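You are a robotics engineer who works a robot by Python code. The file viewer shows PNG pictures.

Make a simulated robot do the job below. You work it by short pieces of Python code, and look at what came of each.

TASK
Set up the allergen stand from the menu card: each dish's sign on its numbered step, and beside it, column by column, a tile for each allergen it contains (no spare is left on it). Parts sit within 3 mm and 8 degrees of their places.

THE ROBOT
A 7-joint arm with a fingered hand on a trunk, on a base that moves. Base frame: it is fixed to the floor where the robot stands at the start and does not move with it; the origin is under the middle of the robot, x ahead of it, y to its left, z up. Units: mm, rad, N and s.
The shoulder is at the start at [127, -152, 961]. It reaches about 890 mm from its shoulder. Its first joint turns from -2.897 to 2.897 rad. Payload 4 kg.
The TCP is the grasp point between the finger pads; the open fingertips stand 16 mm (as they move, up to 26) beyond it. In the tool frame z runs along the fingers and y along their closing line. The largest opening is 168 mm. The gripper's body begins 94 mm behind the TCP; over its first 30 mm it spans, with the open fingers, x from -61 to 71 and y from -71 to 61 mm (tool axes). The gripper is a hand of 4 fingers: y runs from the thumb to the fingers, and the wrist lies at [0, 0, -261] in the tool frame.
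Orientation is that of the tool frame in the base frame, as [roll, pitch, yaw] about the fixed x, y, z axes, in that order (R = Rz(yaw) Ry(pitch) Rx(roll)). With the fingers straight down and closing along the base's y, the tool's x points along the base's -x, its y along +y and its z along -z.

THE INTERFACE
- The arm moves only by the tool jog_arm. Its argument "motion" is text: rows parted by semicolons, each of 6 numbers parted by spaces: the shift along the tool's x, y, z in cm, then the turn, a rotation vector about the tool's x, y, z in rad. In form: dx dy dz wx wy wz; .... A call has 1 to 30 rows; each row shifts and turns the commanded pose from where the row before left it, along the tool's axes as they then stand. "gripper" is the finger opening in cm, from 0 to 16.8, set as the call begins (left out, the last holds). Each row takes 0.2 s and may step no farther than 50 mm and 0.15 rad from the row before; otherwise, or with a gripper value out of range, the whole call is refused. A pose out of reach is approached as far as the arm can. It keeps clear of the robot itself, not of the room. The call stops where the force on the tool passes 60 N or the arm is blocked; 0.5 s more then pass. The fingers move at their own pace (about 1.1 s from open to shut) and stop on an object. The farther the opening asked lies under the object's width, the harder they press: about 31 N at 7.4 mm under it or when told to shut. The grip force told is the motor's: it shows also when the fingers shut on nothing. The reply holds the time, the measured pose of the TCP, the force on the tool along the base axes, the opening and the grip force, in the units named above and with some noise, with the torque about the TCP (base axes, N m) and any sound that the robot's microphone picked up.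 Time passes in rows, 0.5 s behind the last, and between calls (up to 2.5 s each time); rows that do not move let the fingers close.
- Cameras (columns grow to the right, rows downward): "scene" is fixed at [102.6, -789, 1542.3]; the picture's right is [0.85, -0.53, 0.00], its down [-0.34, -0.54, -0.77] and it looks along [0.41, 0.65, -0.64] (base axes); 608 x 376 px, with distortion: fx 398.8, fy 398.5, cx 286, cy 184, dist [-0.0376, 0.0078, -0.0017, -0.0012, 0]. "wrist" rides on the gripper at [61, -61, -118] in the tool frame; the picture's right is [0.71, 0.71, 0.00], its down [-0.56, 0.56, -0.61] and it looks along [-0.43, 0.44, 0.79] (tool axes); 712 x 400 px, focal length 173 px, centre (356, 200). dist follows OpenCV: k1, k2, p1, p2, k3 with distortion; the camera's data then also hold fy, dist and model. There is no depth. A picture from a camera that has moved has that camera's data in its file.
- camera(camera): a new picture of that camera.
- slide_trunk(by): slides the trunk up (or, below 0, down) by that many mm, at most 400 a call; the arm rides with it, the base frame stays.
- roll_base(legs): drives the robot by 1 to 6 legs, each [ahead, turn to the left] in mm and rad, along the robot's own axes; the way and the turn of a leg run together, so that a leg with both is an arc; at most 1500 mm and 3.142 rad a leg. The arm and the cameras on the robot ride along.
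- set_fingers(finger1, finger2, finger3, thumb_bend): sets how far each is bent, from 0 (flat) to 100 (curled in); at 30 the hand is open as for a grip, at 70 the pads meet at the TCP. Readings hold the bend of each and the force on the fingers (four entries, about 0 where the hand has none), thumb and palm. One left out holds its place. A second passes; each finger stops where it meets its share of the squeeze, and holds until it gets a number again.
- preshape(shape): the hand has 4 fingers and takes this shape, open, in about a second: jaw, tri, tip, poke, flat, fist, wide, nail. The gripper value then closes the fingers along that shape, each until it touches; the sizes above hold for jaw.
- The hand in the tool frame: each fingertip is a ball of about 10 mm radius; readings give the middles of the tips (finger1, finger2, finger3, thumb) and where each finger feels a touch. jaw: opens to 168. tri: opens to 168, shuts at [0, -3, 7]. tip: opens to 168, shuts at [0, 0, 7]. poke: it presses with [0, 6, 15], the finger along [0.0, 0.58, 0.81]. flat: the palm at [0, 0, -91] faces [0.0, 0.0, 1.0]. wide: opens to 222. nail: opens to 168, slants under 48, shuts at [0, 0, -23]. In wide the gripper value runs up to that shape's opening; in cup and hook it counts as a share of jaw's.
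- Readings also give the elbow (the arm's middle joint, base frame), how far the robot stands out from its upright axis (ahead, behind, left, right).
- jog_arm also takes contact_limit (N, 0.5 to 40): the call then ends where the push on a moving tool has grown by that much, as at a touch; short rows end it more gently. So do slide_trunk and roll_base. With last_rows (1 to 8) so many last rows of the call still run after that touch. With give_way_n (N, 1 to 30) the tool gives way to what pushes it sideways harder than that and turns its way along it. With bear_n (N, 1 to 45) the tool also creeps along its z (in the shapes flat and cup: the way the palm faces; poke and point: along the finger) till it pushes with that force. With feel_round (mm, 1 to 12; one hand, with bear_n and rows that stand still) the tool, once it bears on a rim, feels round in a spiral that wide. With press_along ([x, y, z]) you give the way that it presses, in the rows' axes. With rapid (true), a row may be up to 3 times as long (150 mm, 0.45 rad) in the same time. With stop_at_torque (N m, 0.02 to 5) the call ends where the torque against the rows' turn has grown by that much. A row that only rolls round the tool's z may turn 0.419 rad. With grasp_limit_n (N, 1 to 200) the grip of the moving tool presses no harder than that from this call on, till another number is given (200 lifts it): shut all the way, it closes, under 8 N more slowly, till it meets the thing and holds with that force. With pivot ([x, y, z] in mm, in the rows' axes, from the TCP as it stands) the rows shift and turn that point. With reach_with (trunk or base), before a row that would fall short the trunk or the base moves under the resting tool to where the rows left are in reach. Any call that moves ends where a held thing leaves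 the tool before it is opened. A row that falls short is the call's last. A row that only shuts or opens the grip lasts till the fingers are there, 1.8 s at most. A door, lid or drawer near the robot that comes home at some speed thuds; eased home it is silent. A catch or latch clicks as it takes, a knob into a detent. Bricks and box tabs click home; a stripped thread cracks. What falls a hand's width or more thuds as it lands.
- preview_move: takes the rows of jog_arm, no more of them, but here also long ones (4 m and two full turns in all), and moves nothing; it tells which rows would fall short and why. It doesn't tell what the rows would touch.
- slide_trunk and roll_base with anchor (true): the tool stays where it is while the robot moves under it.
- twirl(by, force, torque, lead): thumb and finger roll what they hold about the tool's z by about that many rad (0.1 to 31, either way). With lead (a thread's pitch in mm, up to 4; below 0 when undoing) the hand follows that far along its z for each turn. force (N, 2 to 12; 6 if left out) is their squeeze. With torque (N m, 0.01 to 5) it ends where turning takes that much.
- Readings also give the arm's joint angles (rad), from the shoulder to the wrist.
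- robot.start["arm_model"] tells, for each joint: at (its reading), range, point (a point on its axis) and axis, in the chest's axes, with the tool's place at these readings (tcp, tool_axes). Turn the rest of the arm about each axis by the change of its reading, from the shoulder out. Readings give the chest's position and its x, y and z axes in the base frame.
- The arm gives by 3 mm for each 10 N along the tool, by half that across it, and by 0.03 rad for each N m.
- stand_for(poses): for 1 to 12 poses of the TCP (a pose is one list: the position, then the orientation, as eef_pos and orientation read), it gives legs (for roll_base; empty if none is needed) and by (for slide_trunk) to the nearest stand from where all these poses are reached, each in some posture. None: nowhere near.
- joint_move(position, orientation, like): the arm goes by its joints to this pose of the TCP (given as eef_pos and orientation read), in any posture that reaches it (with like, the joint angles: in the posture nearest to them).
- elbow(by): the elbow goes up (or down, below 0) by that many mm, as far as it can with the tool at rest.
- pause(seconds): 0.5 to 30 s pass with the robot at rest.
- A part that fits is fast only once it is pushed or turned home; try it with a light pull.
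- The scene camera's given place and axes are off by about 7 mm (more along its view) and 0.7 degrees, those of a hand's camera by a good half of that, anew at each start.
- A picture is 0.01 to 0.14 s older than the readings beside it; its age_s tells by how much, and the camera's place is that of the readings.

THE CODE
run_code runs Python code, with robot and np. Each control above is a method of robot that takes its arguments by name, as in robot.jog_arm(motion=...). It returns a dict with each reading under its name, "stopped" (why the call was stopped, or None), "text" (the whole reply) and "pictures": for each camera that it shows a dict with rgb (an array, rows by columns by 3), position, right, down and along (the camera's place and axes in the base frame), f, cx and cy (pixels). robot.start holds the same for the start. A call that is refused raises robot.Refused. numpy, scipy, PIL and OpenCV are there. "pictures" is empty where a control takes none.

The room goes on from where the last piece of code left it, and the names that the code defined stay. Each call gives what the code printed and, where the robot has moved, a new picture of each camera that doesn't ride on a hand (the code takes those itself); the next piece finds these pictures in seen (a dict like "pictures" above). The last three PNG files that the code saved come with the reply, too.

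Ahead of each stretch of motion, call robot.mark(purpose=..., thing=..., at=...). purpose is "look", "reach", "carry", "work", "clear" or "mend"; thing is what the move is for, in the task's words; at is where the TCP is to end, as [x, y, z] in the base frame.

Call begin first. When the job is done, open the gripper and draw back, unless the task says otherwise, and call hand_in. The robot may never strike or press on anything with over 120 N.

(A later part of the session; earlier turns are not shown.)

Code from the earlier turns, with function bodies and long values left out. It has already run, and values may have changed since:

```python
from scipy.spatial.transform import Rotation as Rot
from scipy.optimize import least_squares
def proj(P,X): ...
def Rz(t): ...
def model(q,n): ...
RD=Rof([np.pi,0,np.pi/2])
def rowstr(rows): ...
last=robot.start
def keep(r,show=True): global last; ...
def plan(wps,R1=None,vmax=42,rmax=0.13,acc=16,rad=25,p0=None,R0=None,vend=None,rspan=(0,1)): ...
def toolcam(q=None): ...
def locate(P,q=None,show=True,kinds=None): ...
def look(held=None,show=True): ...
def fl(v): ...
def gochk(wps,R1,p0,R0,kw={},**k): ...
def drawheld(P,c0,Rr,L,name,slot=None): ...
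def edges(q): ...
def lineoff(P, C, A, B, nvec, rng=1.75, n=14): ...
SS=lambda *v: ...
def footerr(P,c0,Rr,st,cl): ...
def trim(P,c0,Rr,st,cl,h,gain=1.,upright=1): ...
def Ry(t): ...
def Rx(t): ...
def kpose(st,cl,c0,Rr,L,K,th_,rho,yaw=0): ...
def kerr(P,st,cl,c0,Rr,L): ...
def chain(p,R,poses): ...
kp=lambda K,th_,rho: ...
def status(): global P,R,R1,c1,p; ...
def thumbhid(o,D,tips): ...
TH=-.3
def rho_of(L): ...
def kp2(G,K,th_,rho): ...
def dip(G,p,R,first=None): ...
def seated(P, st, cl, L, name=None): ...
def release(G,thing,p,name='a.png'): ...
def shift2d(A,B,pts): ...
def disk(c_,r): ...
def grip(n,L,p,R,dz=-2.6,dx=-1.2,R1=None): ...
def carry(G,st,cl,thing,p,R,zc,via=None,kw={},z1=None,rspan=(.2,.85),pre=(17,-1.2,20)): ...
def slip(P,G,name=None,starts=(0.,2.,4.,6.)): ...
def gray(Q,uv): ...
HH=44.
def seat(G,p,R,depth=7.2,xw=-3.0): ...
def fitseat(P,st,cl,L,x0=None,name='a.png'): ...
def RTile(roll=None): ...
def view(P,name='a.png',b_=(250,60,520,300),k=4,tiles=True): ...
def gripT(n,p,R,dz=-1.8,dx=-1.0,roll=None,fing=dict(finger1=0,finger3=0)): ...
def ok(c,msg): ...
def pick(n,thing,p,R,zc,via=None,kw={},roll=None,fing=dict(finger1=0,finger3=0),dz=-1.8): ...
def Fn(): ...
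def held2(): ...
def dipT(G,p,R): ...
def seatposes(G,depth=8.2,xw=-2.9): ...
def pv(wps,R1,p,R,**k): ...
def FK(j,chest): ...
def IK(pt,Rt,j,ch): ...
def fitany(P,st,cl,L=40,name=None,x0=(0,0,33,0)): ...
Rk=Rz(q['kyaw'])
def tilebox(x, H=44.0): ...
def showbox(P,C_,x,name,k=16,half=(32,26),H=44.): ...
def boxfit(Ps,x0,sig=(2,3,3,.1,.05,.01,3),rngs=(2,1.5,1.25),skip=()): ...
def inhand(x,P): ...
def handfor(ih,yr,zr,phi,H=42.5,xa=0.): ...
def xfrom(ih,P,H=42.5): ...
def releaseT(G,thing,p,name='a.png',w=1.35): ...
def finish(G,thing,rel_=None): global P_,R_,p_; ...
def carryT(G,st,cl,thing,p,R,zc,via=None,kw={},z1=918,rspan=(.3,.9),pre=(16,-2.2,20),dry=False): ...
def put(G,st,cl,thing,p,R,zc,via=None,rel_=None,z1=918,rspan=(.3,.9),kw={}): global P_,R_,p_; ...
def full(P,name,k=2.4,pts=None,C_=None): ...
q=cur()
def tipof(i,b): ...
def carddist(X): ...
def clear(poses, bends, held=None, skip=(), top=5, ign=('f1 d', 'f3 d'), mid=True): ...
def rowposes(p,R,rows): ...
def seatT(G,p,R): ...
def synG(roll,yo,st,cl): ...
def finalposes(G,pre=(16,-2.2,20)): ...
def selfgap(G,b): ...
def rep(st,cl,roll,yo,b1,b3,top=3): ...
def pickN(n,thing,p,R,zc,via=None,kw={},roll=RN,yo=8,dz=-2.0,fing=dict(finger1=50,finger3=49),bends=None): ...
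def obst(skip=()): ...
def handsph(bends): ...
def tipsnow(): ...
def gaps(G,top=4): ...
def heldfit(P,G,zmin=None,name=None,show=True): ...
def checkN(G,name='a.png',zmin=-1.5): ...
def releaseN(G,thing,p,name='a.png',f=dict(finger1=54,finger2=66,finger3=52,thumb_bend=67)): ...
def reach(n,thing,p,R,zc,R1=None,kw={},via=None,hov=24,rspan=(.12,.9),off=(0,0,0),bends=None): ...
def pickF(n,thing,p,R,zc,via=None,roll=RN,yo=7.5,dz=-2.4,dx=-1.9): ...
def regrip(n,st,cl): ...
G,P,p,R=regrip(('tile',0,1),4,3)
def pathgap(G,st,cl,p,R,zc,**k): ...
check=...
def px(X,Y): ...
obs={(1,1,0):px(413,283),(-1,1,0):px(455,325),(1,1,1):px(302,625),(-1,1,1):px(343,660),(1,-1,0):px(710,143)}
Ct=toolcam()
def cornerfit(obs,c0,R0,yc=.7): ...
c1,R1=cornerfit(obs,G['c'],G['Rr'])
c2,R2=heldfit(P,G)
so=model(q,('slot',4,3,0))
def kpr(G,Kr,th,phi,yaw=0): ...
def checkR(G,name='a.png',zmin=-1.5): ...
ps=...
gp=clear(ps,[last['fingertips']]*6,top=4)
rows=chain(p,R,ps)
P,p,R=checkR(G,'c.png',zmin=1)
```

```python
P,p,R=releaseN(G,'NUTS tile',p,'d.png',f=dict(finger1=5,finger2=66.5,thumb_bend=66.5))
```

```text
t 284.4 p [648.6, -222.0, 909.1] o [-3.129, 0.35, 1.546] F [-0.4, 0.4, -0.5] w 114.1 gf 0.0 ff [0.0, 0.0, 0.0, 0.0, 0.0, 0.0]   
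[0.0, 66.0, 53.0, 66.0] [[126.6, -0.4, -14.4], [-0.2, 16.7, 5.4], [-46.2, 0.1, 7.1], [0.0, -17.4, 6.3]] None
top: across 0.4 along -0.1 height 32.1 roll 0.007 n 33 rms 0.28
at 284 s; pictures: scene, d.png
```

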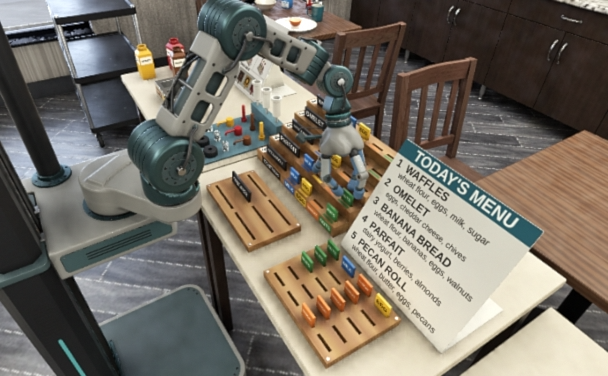

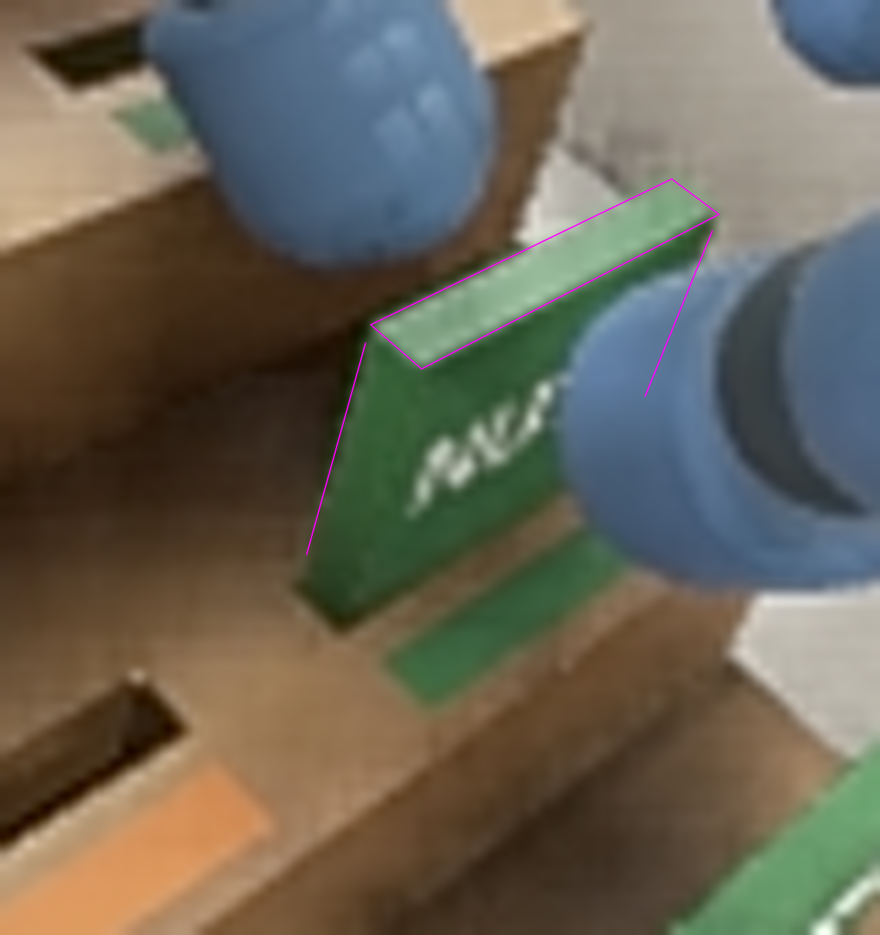

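```python
def retreat(p,R,wps,R1,thing,rspan=(.3,1)):
    rows=plan(wps,R1,p0=p,R0=R,rspan=rspan,vmax=40,acc=14); ps=rowposes(p,R,rows)[1:]
    gp=clear(ps,[last['fingertips']]*len(ps),top=3); print(gp); ok(not gp or gp[0][1]>5,'gap')
    robot.mark(purpose='clear',thing=thing,at=fl(wps[-1])); gochk(wps,R1,p,R,rspan=rspan,vmax=40,acc=14)
    return look()
def unslot(G,thing,p,R,at):
    robot.mark(purpose='carry',thing=thing,at=fl(at))
    keep(robot.jog_arm(motion=rowstr(chain(p,R,[(p+[0,0,z],R) for z in (2,6,10.5,15)])),contact_limit=3.5)); print(last['bend'],last.get('touch'))
    P,p,R=look(held=40); c0,Rr=slip(P,G); G['now']=(c0,Rr); drawheld(P,c0,Rr,40,'a.png'); return P,p,R
P,p,R=retreat(p,R,[p+[0,0,34],[575,-222,945]],RTile(-.25),'NUTS tile')
x=fitany(P,4,3); x=fitany(P,5,3)
G,P,p,R=pickN(('tile',0,2),'NUTS tile',p,R,None,kw=dict(gripper=1.3),roll=-.21,yo=8.5,dz=-1.9,fing=None,bends=(5,67,5,67))
ok(held2() and last['finger forces'][1]>9,'pinch'); G['st'],G['cl']=3,3
P,p,R=unslot(G,'NUTS tile',p,R,kp2(G,(-2.3,0,-7.3),-.01,0)[0])
```

```text
[(('placed4,0', 'f0 d'), 8.8, 0), (('placed4,3', 'f1 d'), 21.0, 0), (('step3', 'f0 d'), 21.8, 0)]
t 286.1 p [575.8, -220.6, 944.9] o [3.135, 0.25, 1.536] F [0.5, 0.0, -0.3] w 114.1 gf 0.0 ff [0.1, 0.0, 0.0, 0.0, 0.1, 0.0]   
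W137 edges 331 rms 0.36 dt [ 1.05 -1.25  1.05] dr [ 1.57 -0.25 -1.49] TCP [ 574.87 -220.91  944.93] rot [-251.03   -1.7   -34.66]
top: across 0.5 along 0.2 height 32.3 roll -0.001 n 41 rms 0.19
top: across 0.2 along -0.2 height 32.5 roll -0.001 n 42 rms 0.13
[(('rack0,2', 'f3 d'), 17.9, 4), (('rack0,2', 'f1 d'), 17.9, 4), (('rack0,3', 'f1 d'), 19.9, 4)]
t 288.0 p [470.9, -311.7, 877.7] o [-3.139, 0.217, 1.534] F [0.2, 0.1, -0.3] w 12.4 gf 0.0 ff [0.0, 0.0, 0.1, 0.0, 0.0, 0.0]   
W138 edges 170 rms 0.48 dt [-0.19 -1.11  1.19] dr [ 4.    0.02 -1.73] TCP [ 469.9  -311.06  877.6 ] rot [-215.96    3.41  -37.25]
[4.0, 67.0, 4.0, 67.0]
t 289.2 p [467.6, -312.5, 850.5] o [-3.136, 0.202, 1.534] F [-1.1, 0.6, 0.0] w 12.4 gf 0.0 ff [0.0, 0.0, 0.1, 0.0, 0.0, 0.1]   
[4.0, 67.0, 4.0, 67.0] None
t 290.6 p [467.4, -312.5, 850.5] o [-3.136, 0.202, 1.533] F [0.2, -0.4, 0.5] w 2.3 gf 13.7 ff [0.1, 13.7, 0.0, 0.0, 13.8, 0.1]   
[15.0, 70.0, 15.0, 71.0] [None, [-0.3, 3.6, 6.2], None, [-0.3, -2.0, 6.2]]
W139 edges 185 rms 0.46 dt [-0.24 -1.02  0.14] dr [ 4.09 -0.8  -1.51] TCP [ 467.35 -311.34  851.14] rot [-204.42    6.26  -37.68]
in slot: along -0.80 lean 0.30 mm yaw -0.004 top [-9.9   1.84 -0.06] foot [-0.97  1.6  43.02] {'tn': 3, 'tf': 11, 'tl': 3, 'tr': 3, 'vr': 1}
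t 291.7 p [467.5, -311.8, 867.2] o [-3.136, 0.202, 1.533] F [0.0, -0.4, -0.1] w 2.4 gf 13.7 ff [0.0, 13.8, 0.0, 0.1, 13.8, 0.1]   
[27.0, 70.0, 26.0, 71.0] [None, [0.0, 3.9, 6.2], None, [-0.6, -2.0, 6.4]]
W140 edges 194 rms 0.51 dt [-0.88 -2.17  0.81] dr [ 6.12 -0.56 -3.18] TCP [ 466.87 -311.73  866.  ] rot [-205.      4.84  -37.95]
slip [0.03 0.03 0.04] [1.13 2.42 0.11] ncc 0.96 top [-9.88  1.88  0.01] foot [-0.84  1.59 43.07]
at 292 s; pictures: scene, b.png, a.png
```

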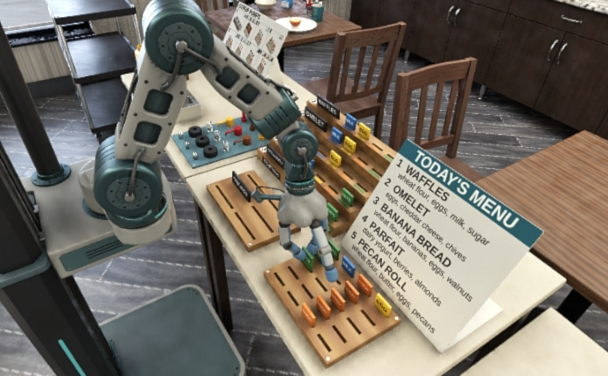

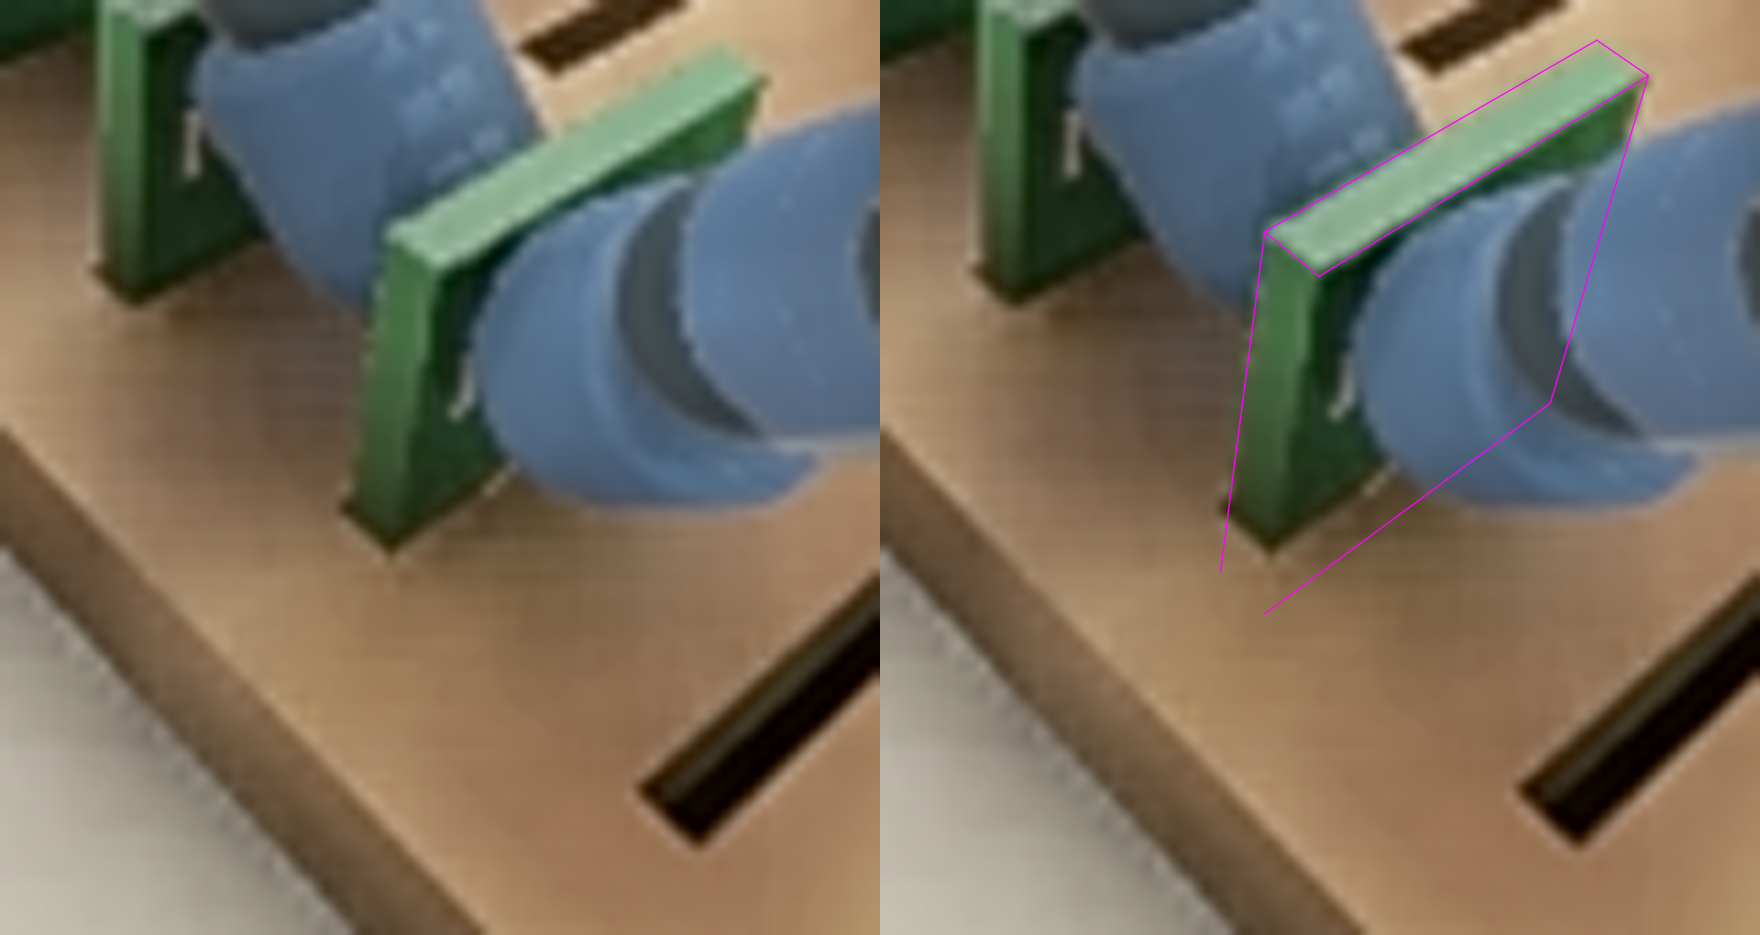

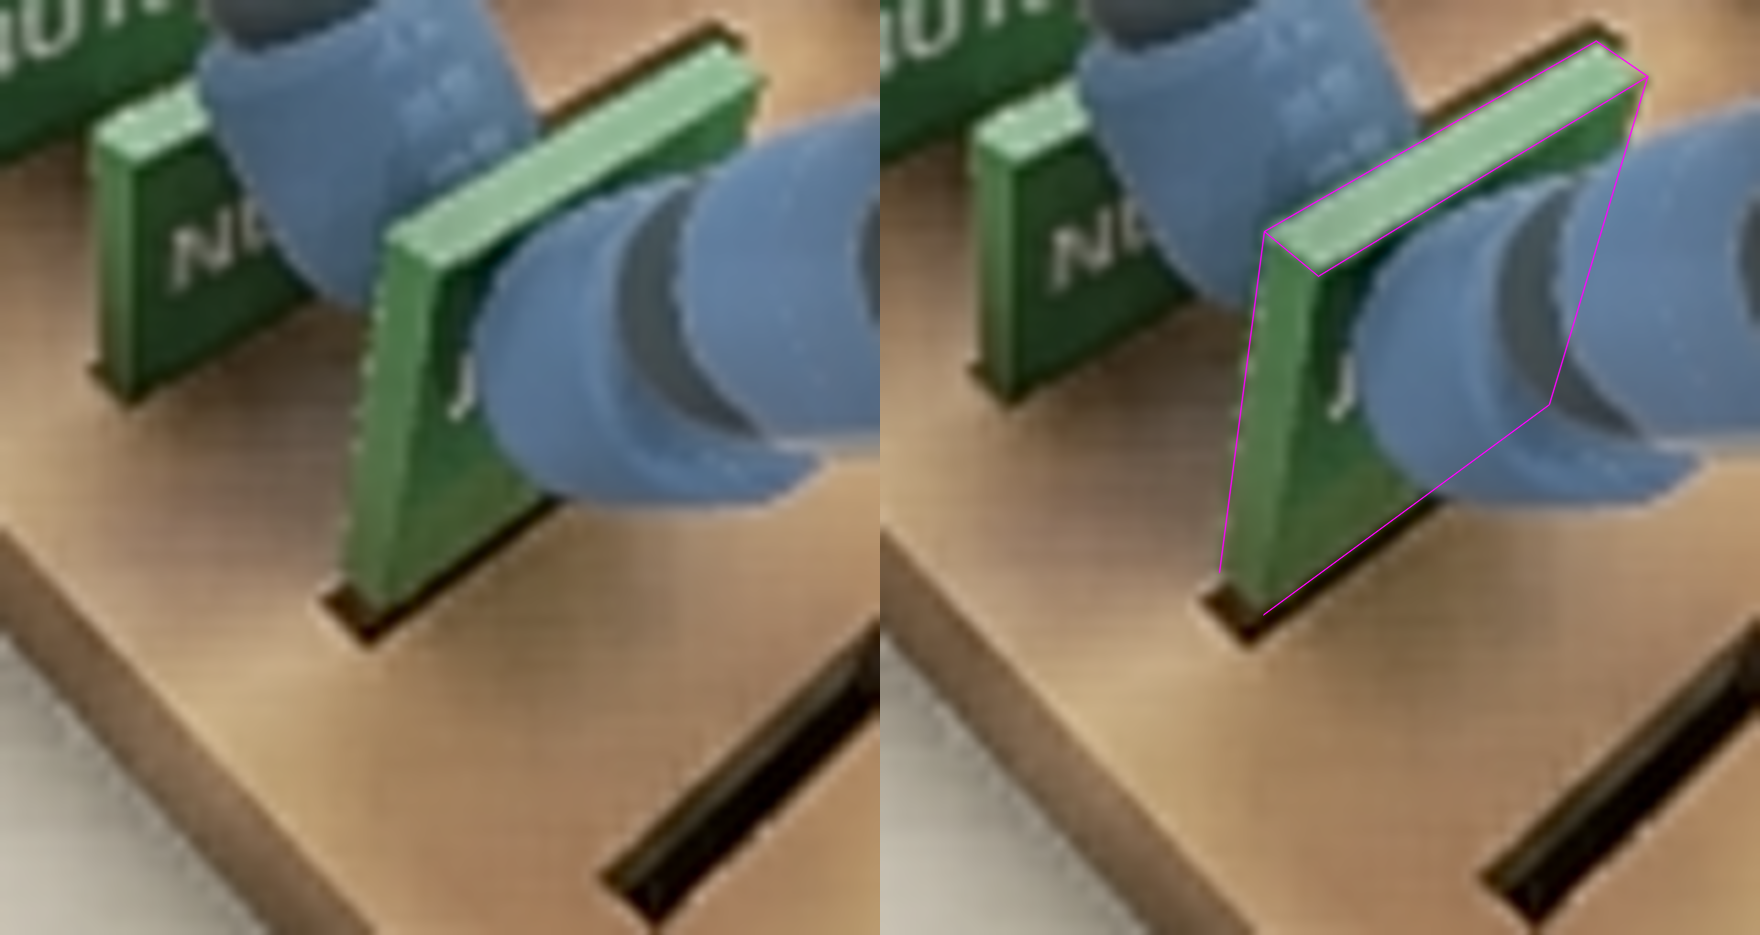

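```python
for i in range(6):
    keep(robot.set_fingers(finger1=60,finger3=54))
    ok(held2() and last['finger forces'][1]>6,'pinch')
    if gaps(G)>4: break
P,p,R=look(held=40); c0,Rr=slip(P,G); G['now']=(c0,Rr); drawheld(P,c0,Rr,40,'a.png')
```

```text
t 292.7 p [467.8, -311.8, 867.0] o [-3.136, 0.202, 1.533] F [0.3, 0.6, 0.1] w 65.9 gf 13.2 ff [0.0, 13.4, 0.0, 0.0, 13.3, 0.0]   
[36.0, 70.0, 35.0, 71.0] [[80.2, 0.0, 10.8], [-0.5, 10.3, 5.9], [-81.8, -0.8, 10.8], [-0.2, -8.7, 5.9]] tile gap [56.0, 40.6] [(('card', 'f2 d'), -10.0, 0), (('placed3,1', 'f0 d'), -5.4, 5), (('step3', 'f0 d'), -4.0, 4), (('step2', 'f0 d'), 3.9, 0)]
t 293.7 p [467.8, -311.8, 867.0] o [-3.136, 0.202, 1.533] F [0.3, -0.7, 0.0] w 44.6 gf 14.1 ff [0.0, 13.3, 0.0, 0.1, 13.3, 0.1]   
[46.0, 70.0, 41.0, 71.0] [[58.8, 0.8, 15.4], [-0.5, 10.3, 5.9], [-69.9, 0.0, 13.1], [-0.2, -8.7, 5.9]] tile gap [34.1, 30.3] [(('step3', 'f0 d'), -3.2, 8), (('card', 'f2 d'), -3.0, 10), (('step2', 'f0 d'), 3.2, 0), (('card', 'f2 p'), 9.2, 8)]
t 294.6 p [467.8, -311.8, 867.0] o [-3.136, 0.202, 1.533] F [-0.4, -0.1, -0.7] w 31.0 gf 13.5 ff [0.0, 13.3, 0.0, 0.0, 13.3, 0.1]   
[52.0, 70.0, 44.0, 71.0] [[43.8, -0.4, 12.7], [-0.5, 10.3, 5.9], [-62.5, -0.6, 13.0], [-0.2, -8.7, 5.9]] tile gap [20.0, 23.8] [(('step3', 'f0 d'), 2.5, 8), (('card', 'f2 d'), 3.1, 10), (('step2', 'f0 d'), 7.6, 0), (('card', 'f2 p'), 9.4, 8)]
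t 295.5 p [467.8, -311.8, 867.0] o [-3.136, 0.202, 1.533] F [0.4, 0.5, 0.6] w 23.7 gf 13.2 ff [0.0, 13.4, 0.0, 0.0, 13.3, 0.1]   
[56.0, 70.0, 47.0, 71.0] [[37.8, 0.2, 10.9], [-0.5, 10.3, 5.9], [-55.7, -0.7, 11.3], [-0.2, -8.7, 5.9]] tile gap [14.5, 17.1] [(('step3', 'f0 d'), 5.5, 8), (('card', 'f2 d'), 6.9, 8), (('card', 'f2 p'), 9.0, 8), (('step2', 'f0 d'), 9.6, 0)]
W141 edges 185 rms 0.51 dt [-1.14 -2.1   0.98] dr [ 6.36 -1.07 -3.41] TCP [ 467.08 -311.99  865.78] rot [-204.76    4.31  -37.52]
slip [-0.05  0.03  0.19] [-4.71  2.29 -1.47] ncc 0.93 top [-9.96  1.86  0.15] foot [-0.93  1.81 43.21]
at 296 s; pictures: scene, a.png
```

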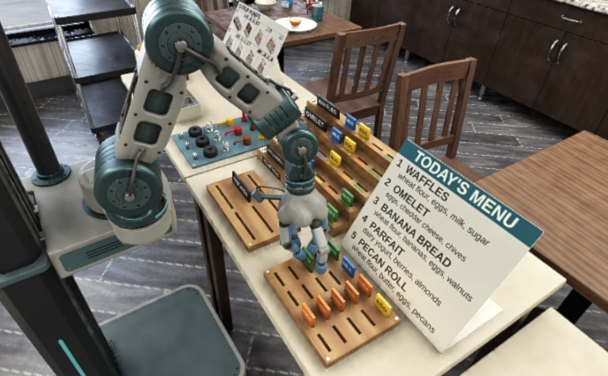

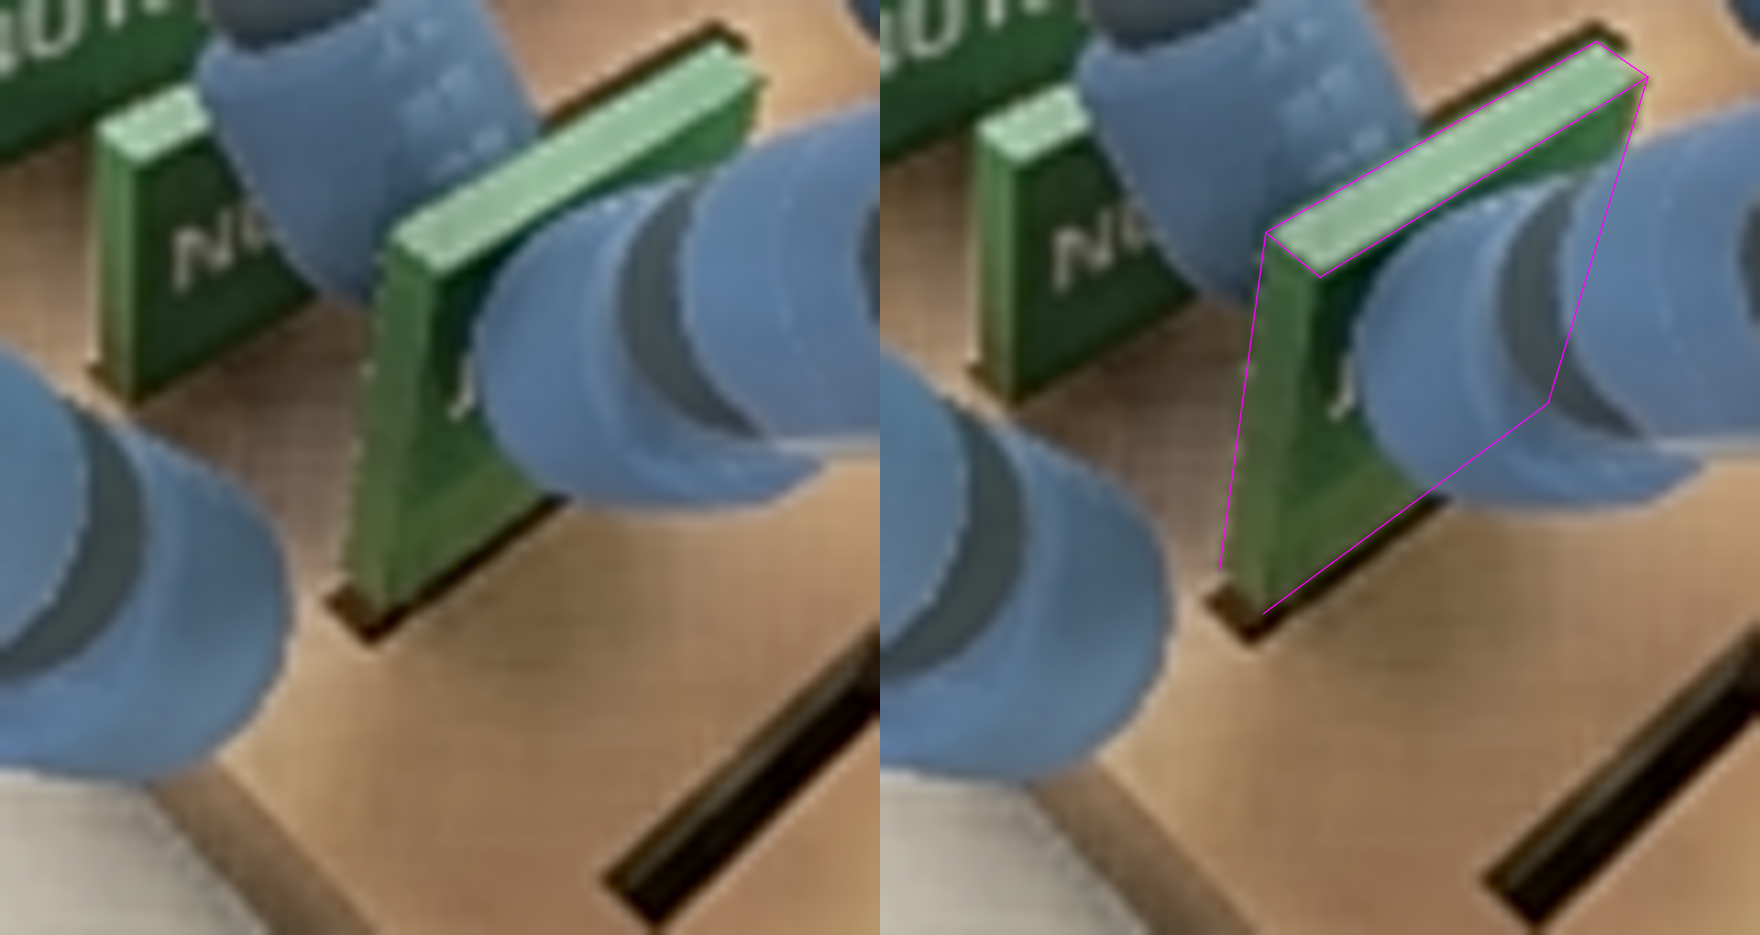

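```python
G['c'],G['Rr']=G['now']; G['P']=P
def carry2(G,thing,p,R,via,z1=922,pre=(14,-1,19),ysh=0,mingap=6):
    rho=rho_of(40); t,Rt=kp2(G,(4.5,-2.2,7.5),TH,rho); t0,_=kp2(G,pre,TH,rho)
    wps=[[p[0],p[1],z1]]+via+[[t0[0]-4,t0[1]+ysh,t0[2]+12],t0,t]; k=dict(rspan=(.2,.75),vmax=42,acc=12,vend=8)
    rows=plan(wps,Rt,p0=p,R0=R,**k); ps=rowposes(p,R,rows)[1:-1]
    gp=clear(ps,[last['fingertips']]*len(ps),held=G['now'],top=6); print(len(rows),gp); ok(gp[0][1]>mingap and all(g[1]>11 for g in gp if g[0][0]=='card'),'gap')
    robot.mark(purpose='carry',thing=thing,at=fl(kp2(G,(-2.3,0,-7.3),-.01,0)[0]))
    gochk(wps,Rt,p,R,**k); print(last['bend'],last.get('touch'))
    return check(G)
P_,p_,R_=carry2(G,'NUTS tile',p,R,[[590,-208,968]],ysh=7); gaps(G)
```

```text
13 [(('step2', 'tile'), 9.3, 9), (('step3', 'tile'), 10.4, 10), (('card', 'f2 d'), 11.3, 10), (('step2', 'f0 d'), 12.6, 9), (('step2', 'f1 d'), 17.8, 10), (('step3', 'f0 d'), 21.1, 10)]
t 298.4 p [692.3, -223.2, 945.4] o [2.832, 0.288, 1.473] F [-0.3, 0.3, 0.7] w 23.5 gf 13.0 ff [0.1, 13.0, 0.0, 0.0, 13.1, 0.1]   
[56.0, 70.0, 48.0, 71.0] [None, [0.3, 4.4, 5.9], None, [-0.5, -1.6, 6.1]]
W142 edges 441 rms 0.35 dt [-1.15 -0.68 -0.13] dr [ 4.13  2.15 -2.12] TCP [ 690.48 -222.71  944.78] rot [-299.76 -296.31  -52.1 ]
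slip [-0.14  0.04  0.57] [-9.01 23.83  2.79] ncc 0.77 top [-10.24   1.82   0.96] foot [-0.18  2.18 43.79]
corner [ 6.88 19.13  7.82] pitch,roll,yaw [-308.26  -68.69    1.6 ]
[56.0, 70.0, 48.0, 71.0] [[37.5, 0.0, 11.1], [-0.5, 10.3, 5.9], [-56.0, 0.3, 10.6], [-0.2, -8.7, 5.9]] tile gap [14.2, 17.2] [(('step3', 'f0 d'), 5.2, 8), (('card', 'f2 d'), 8.1, 8), (('step2', 'f0 d'), 9.6, 0), (('card', 'f2 p'), 10.3, 8)]
at 298 s; pictures: scene, a.png
```

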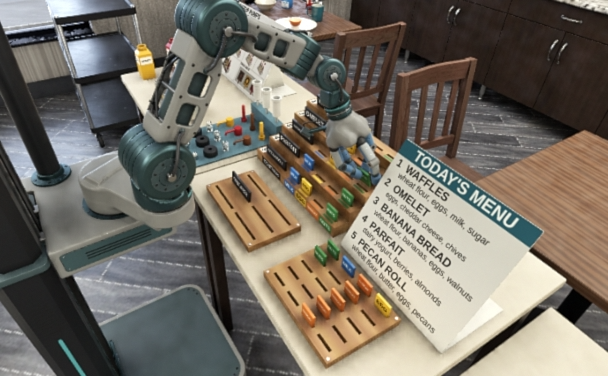

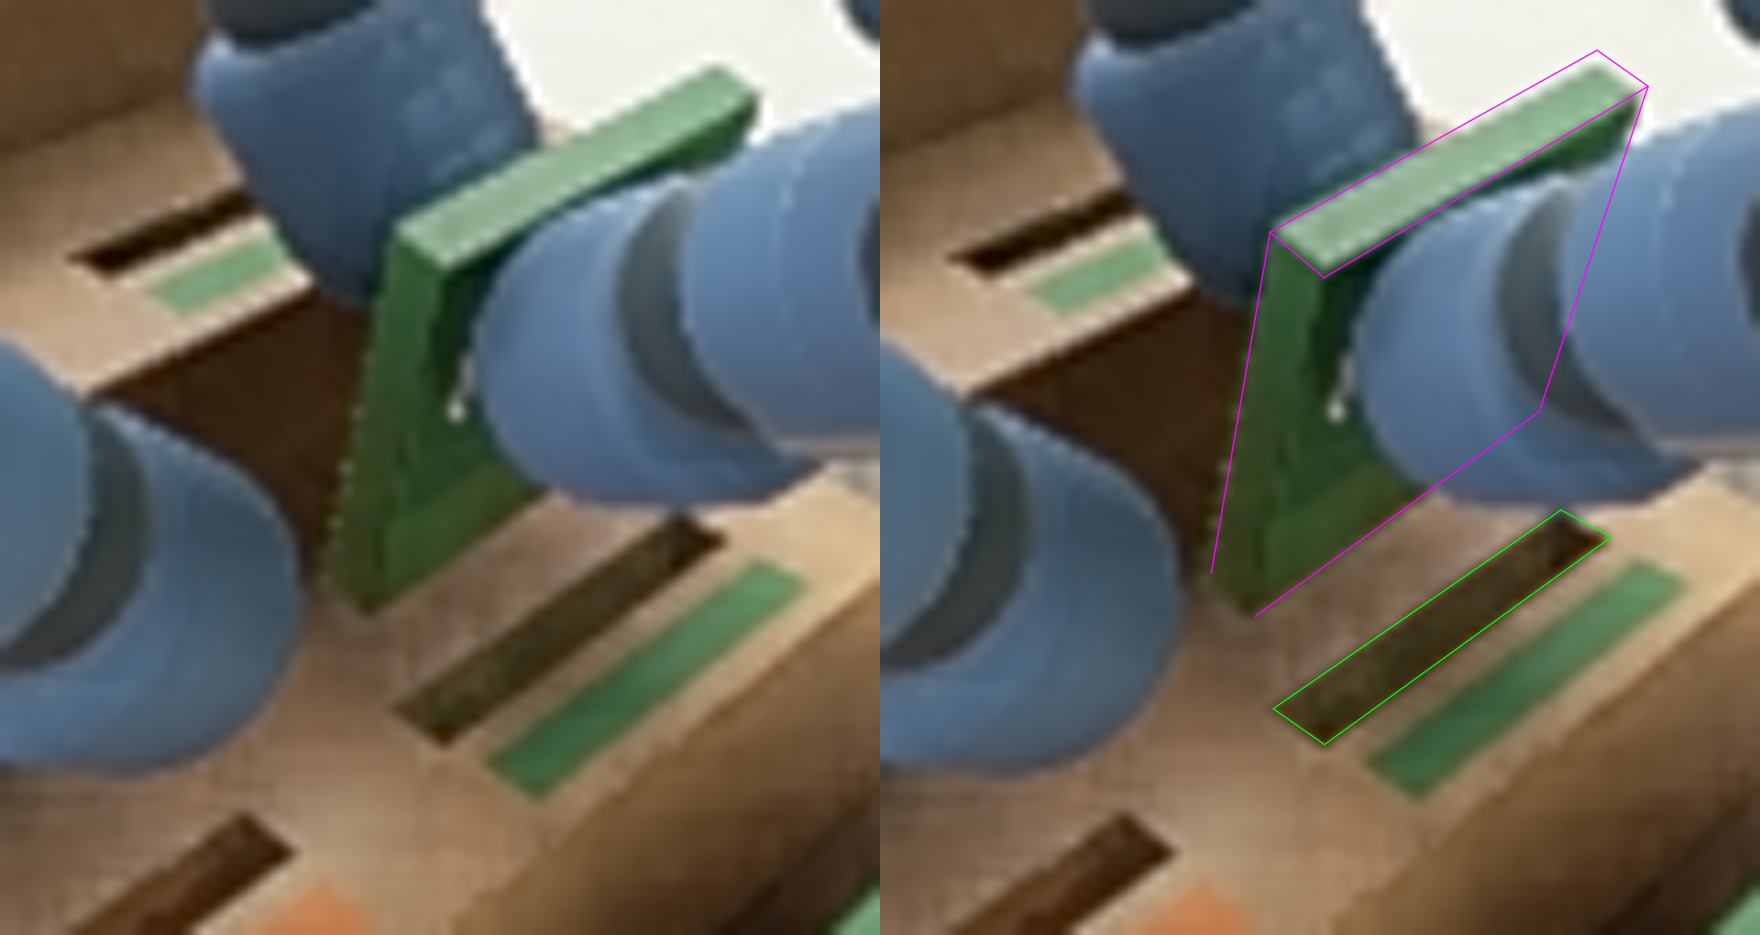

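```python
o0={(1,1,0):px(390,237),(-1,1,0):px(437,272),(1,-1,0):px(720,43),(-1,-1,0):px(765,78),(-1,1,1):px(385,607),(1,1,1):px(345,570)}
o1={(1,1,0):px(394,232),(-1,1,0):px(443,268),(1,-1,0):px(717,63),(-1,-1,0):px(759,96),(-1,1,1):px(368,615),(1,1,1):px(327,578)}
ca,Ra=cornerfit(o0,G['c'],G['Rr'],yc=1.9); cb,Rb=cornerfit(o1,G['c'],G['Rr'],yc=1.9)
D=Rb@Ra.T; c3=cb+D@(G['c']-ca); R3=D@G['Rr']; print(Rot.from_matrix(D).as_rotvec())
kerr(P_,3,3,cb,Rb,40); kerr(P_,3,3,c3,R3,40)
G['now']=(c3,R3); c4,R4=heldfit(P_,G); kerr(P_,3,3,c4,R4,40)
drawheld(P_,c3,R3,40,'a.png',(3,3))
```

```text
res [ 0.9  1.2 -0.7 -0.9  0.9 -0.3 -0.6 -0.2 -0.7 -0.4  0.3  0.7  0.1 -0. ] top [-10.14   2.01   0.52] rot [ 0.02  0.21 -0.  ] pinch in tile [8.79 0.04 7.3 ]
res [ 0.6  0.9 -0.5 -0.9  0.9  0.2 -1.1 -0.2 -0.4 -0.7  0.3  0.5 -0.3 -0. ] top [-10.47   2.14   1.88] rot [ 0.01  0.27 -0.01] pinch in tile [ 9.03 -0.12  6.61]
[-0.    0.06 -0.  ]
corner [ 6.3  20.56  7.67] pitch,roll,yaw [-286.9   -27.19   13.4 ]
corner [ 6.73 20.54  7.96] pitch,roll,yaw [-303.15  -33.9    14.53]
heldfit [ 0.01 -0.05 -0.08] [13.78 15.57  4.17] rms 0.27 top [-10.38   1.95   1.58] foot [ 1.92  1.57 43.82] {'tf': 21, 'tn': 4, 'tl': 3, 'tr': 3, 'vf': 19, 'vr': 1, 'bl': 3, 'bn': 4}
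corner [ 6.24 21.18  8.1 ] pitch,roll,yaw [-291.14  -16.7    11.73]
at 298 s; pictures: a.png
```

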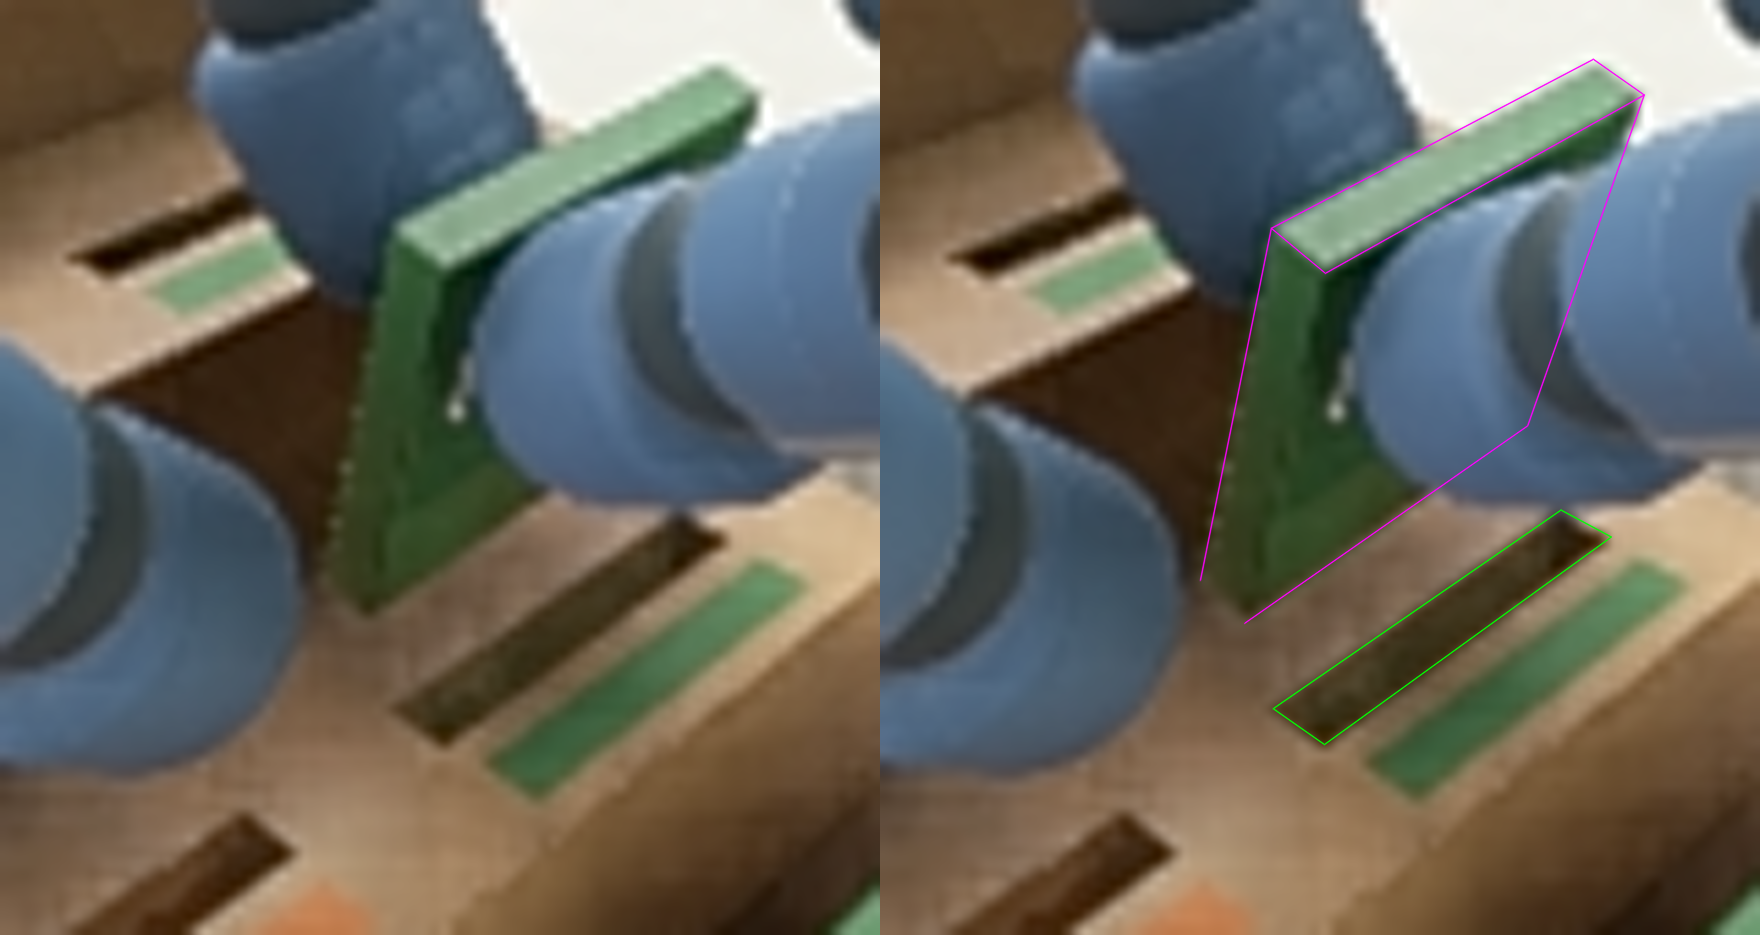

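```python
G['c'],G['Rr']=(cb+c3)/2,Rot.from_matrix([Rb,R3]).mean().as_matrix(); G['now']=(G['c'],G['Rr']); G['P']=P_
G['K'],G['ang']=kerr(P_,3,3,*G['now'],40); G['K'][1]-=20
ok(gaps(G)>2.5,'gaps')
P_,p_,R_=dipT(G,p_,R_)
```

```text
corner [ 6.51 20.55  7.82] pitch,roll,yaw [-295.02  -30.54   13.98]
[56.0, 70.0, 48.0, 71.0] [[37.5, 0.0, 11.1], [-0.5, 10.3, 5.9], [-56.0, 0.3, 10.6], [-0.2, -8.7, 5.9]] tile gap [13.7, 16.6] [(('step3', 'f0 d'), 4.1, 8), (('step2', 'f0 d'), 8.7, 0), (('card', 'f2 d'), 10.0, 10), (('placed3,1', 'f0 d'), 13.5, 5)]
t 299.7 p [681.2, -222.7, 937.0] o [2.824, 0.348, 1.459] F [0.4, 0.0, 0.4] w 23.5 gf 13.6 ff [0.0, 13.3, 0.0, 0.0, 12.8, 0.0]   
[None, [0.4, 3.7, 5.4], None, [0.4, -2.2, 5.8]]
W143 edges 430 rms 0.40 dt [ 1.43 -1.38  0.68] dr [2.18 1.35 0.27] TCP [ 680.52 -221.62  935.4 ] rot [-361.14 -297.25  -54.91]
slip [ 0.04  0.02 -0.24] [-9.05  8.19  4.19] ncc 0.89 top [-10.4    2.     1.53] foot [ 1.71  2.23 43.83]
corner [-3.   19.19 -1.6 ] pitch,roll,yaw [-306.62  -82.37    3.08]
at 300 s; pictures: scene, a.png
```

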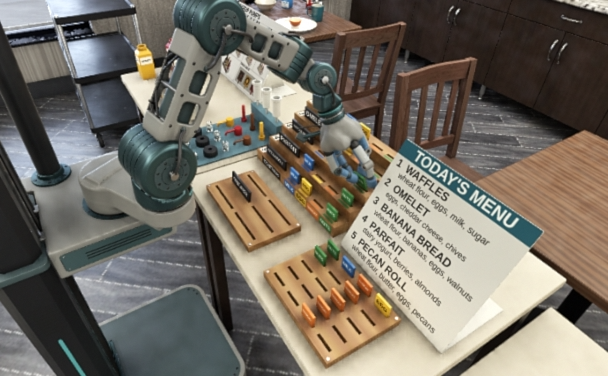

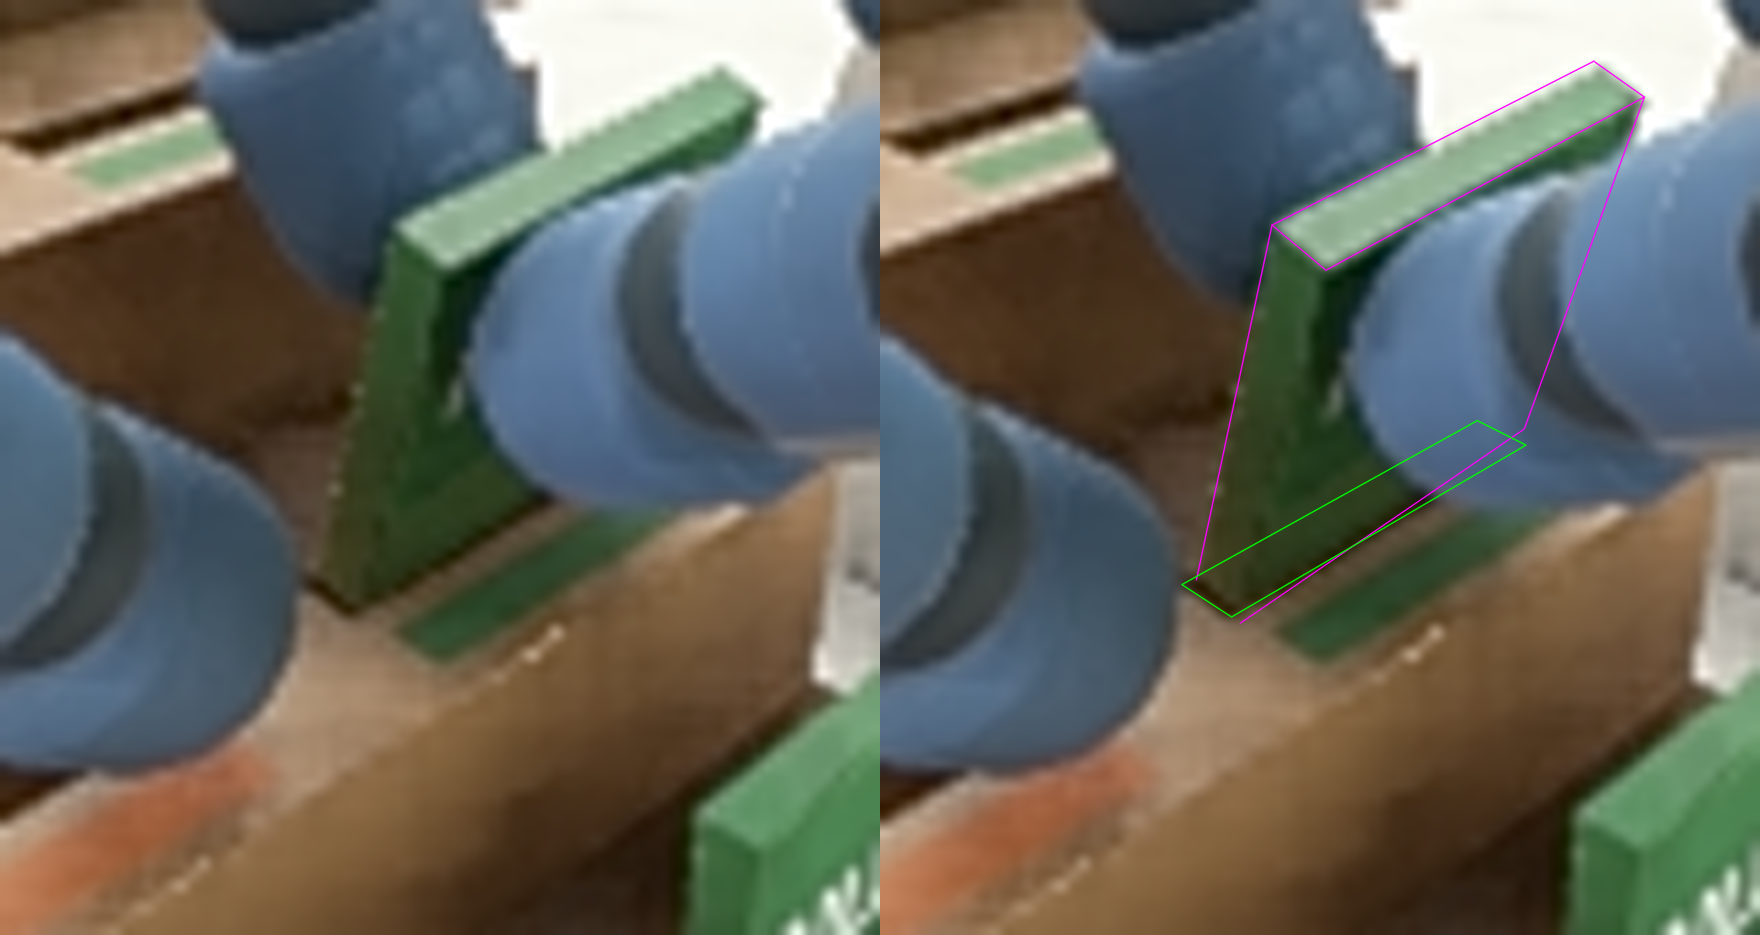

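```python
P_,p_,R_=seatT(G,p_,R_); K=G['K']
ok(not last['stopped'] and held2() and K[2]<-6 and Fn()<2.5 and abs(G['ang'][1])<.05 and abs(G['ang'][0])<.09,'seat')
P,p,R=releaseN(G,'NUTS tile',p_,'d.png',f=dict(finger1=54,finger2=66.8,finger3=51,thumb_bend=66.8))
```

```text
t 301.4 p [694.1, -224.6, 931.8] o [3.14, 0.281, 1.543] F [0.0, 0.0, -0.4] w 23.5 gf 13.1 ff [0.1, 12.9, 0.0, 0.0, 13.0, 0.0]   
[None, [0.2, 4.0, 6.3], None, [0.1, -1.9, 6.2]]
W144 edges 479 rms 0.33 dt [-1.14 -0.91  0.89] dr [ 0.69  0.41 -0.54] TCP [ 693.72 -224.43  930.7 ] rot [-278.55    0.6   -27.91]
slip [-0.05  0.   -0.2 ] [-6.68  4.15  1.36] ncc 0.92 top [-10.46   2.02   1.53] foot [ 1.47  2.12 43.88]
corner [-2.42 19.83 -7.4 ] pitch,roll,yaw [-5.47 -3.77  3.12]
t 302.7 p [693.6, -224.8, 932.0] o [3.14, 0.281, 1.543] F [-0.2, 0.5, 1.4] w 32.9 gf 0.1 ff [0.0, 0.9, 0.1, 0.0, 0.1, 0.0]   
[53.0, 67.0, 50.0, 65.0] [[44.9, -0.4, 7.9], [-0.1, 16.6, 6.2], [-51.7, -0.1, 7.4], [-0.2, -17.4, 6.4]] [None, [1.6, 28.9, 5.9], None, None]
top: across 1.3 along -0.7 height 31.4 roll -0.006 n 49 rms 0.28
at 303 s; pictures: scene, c.png, d.png
```

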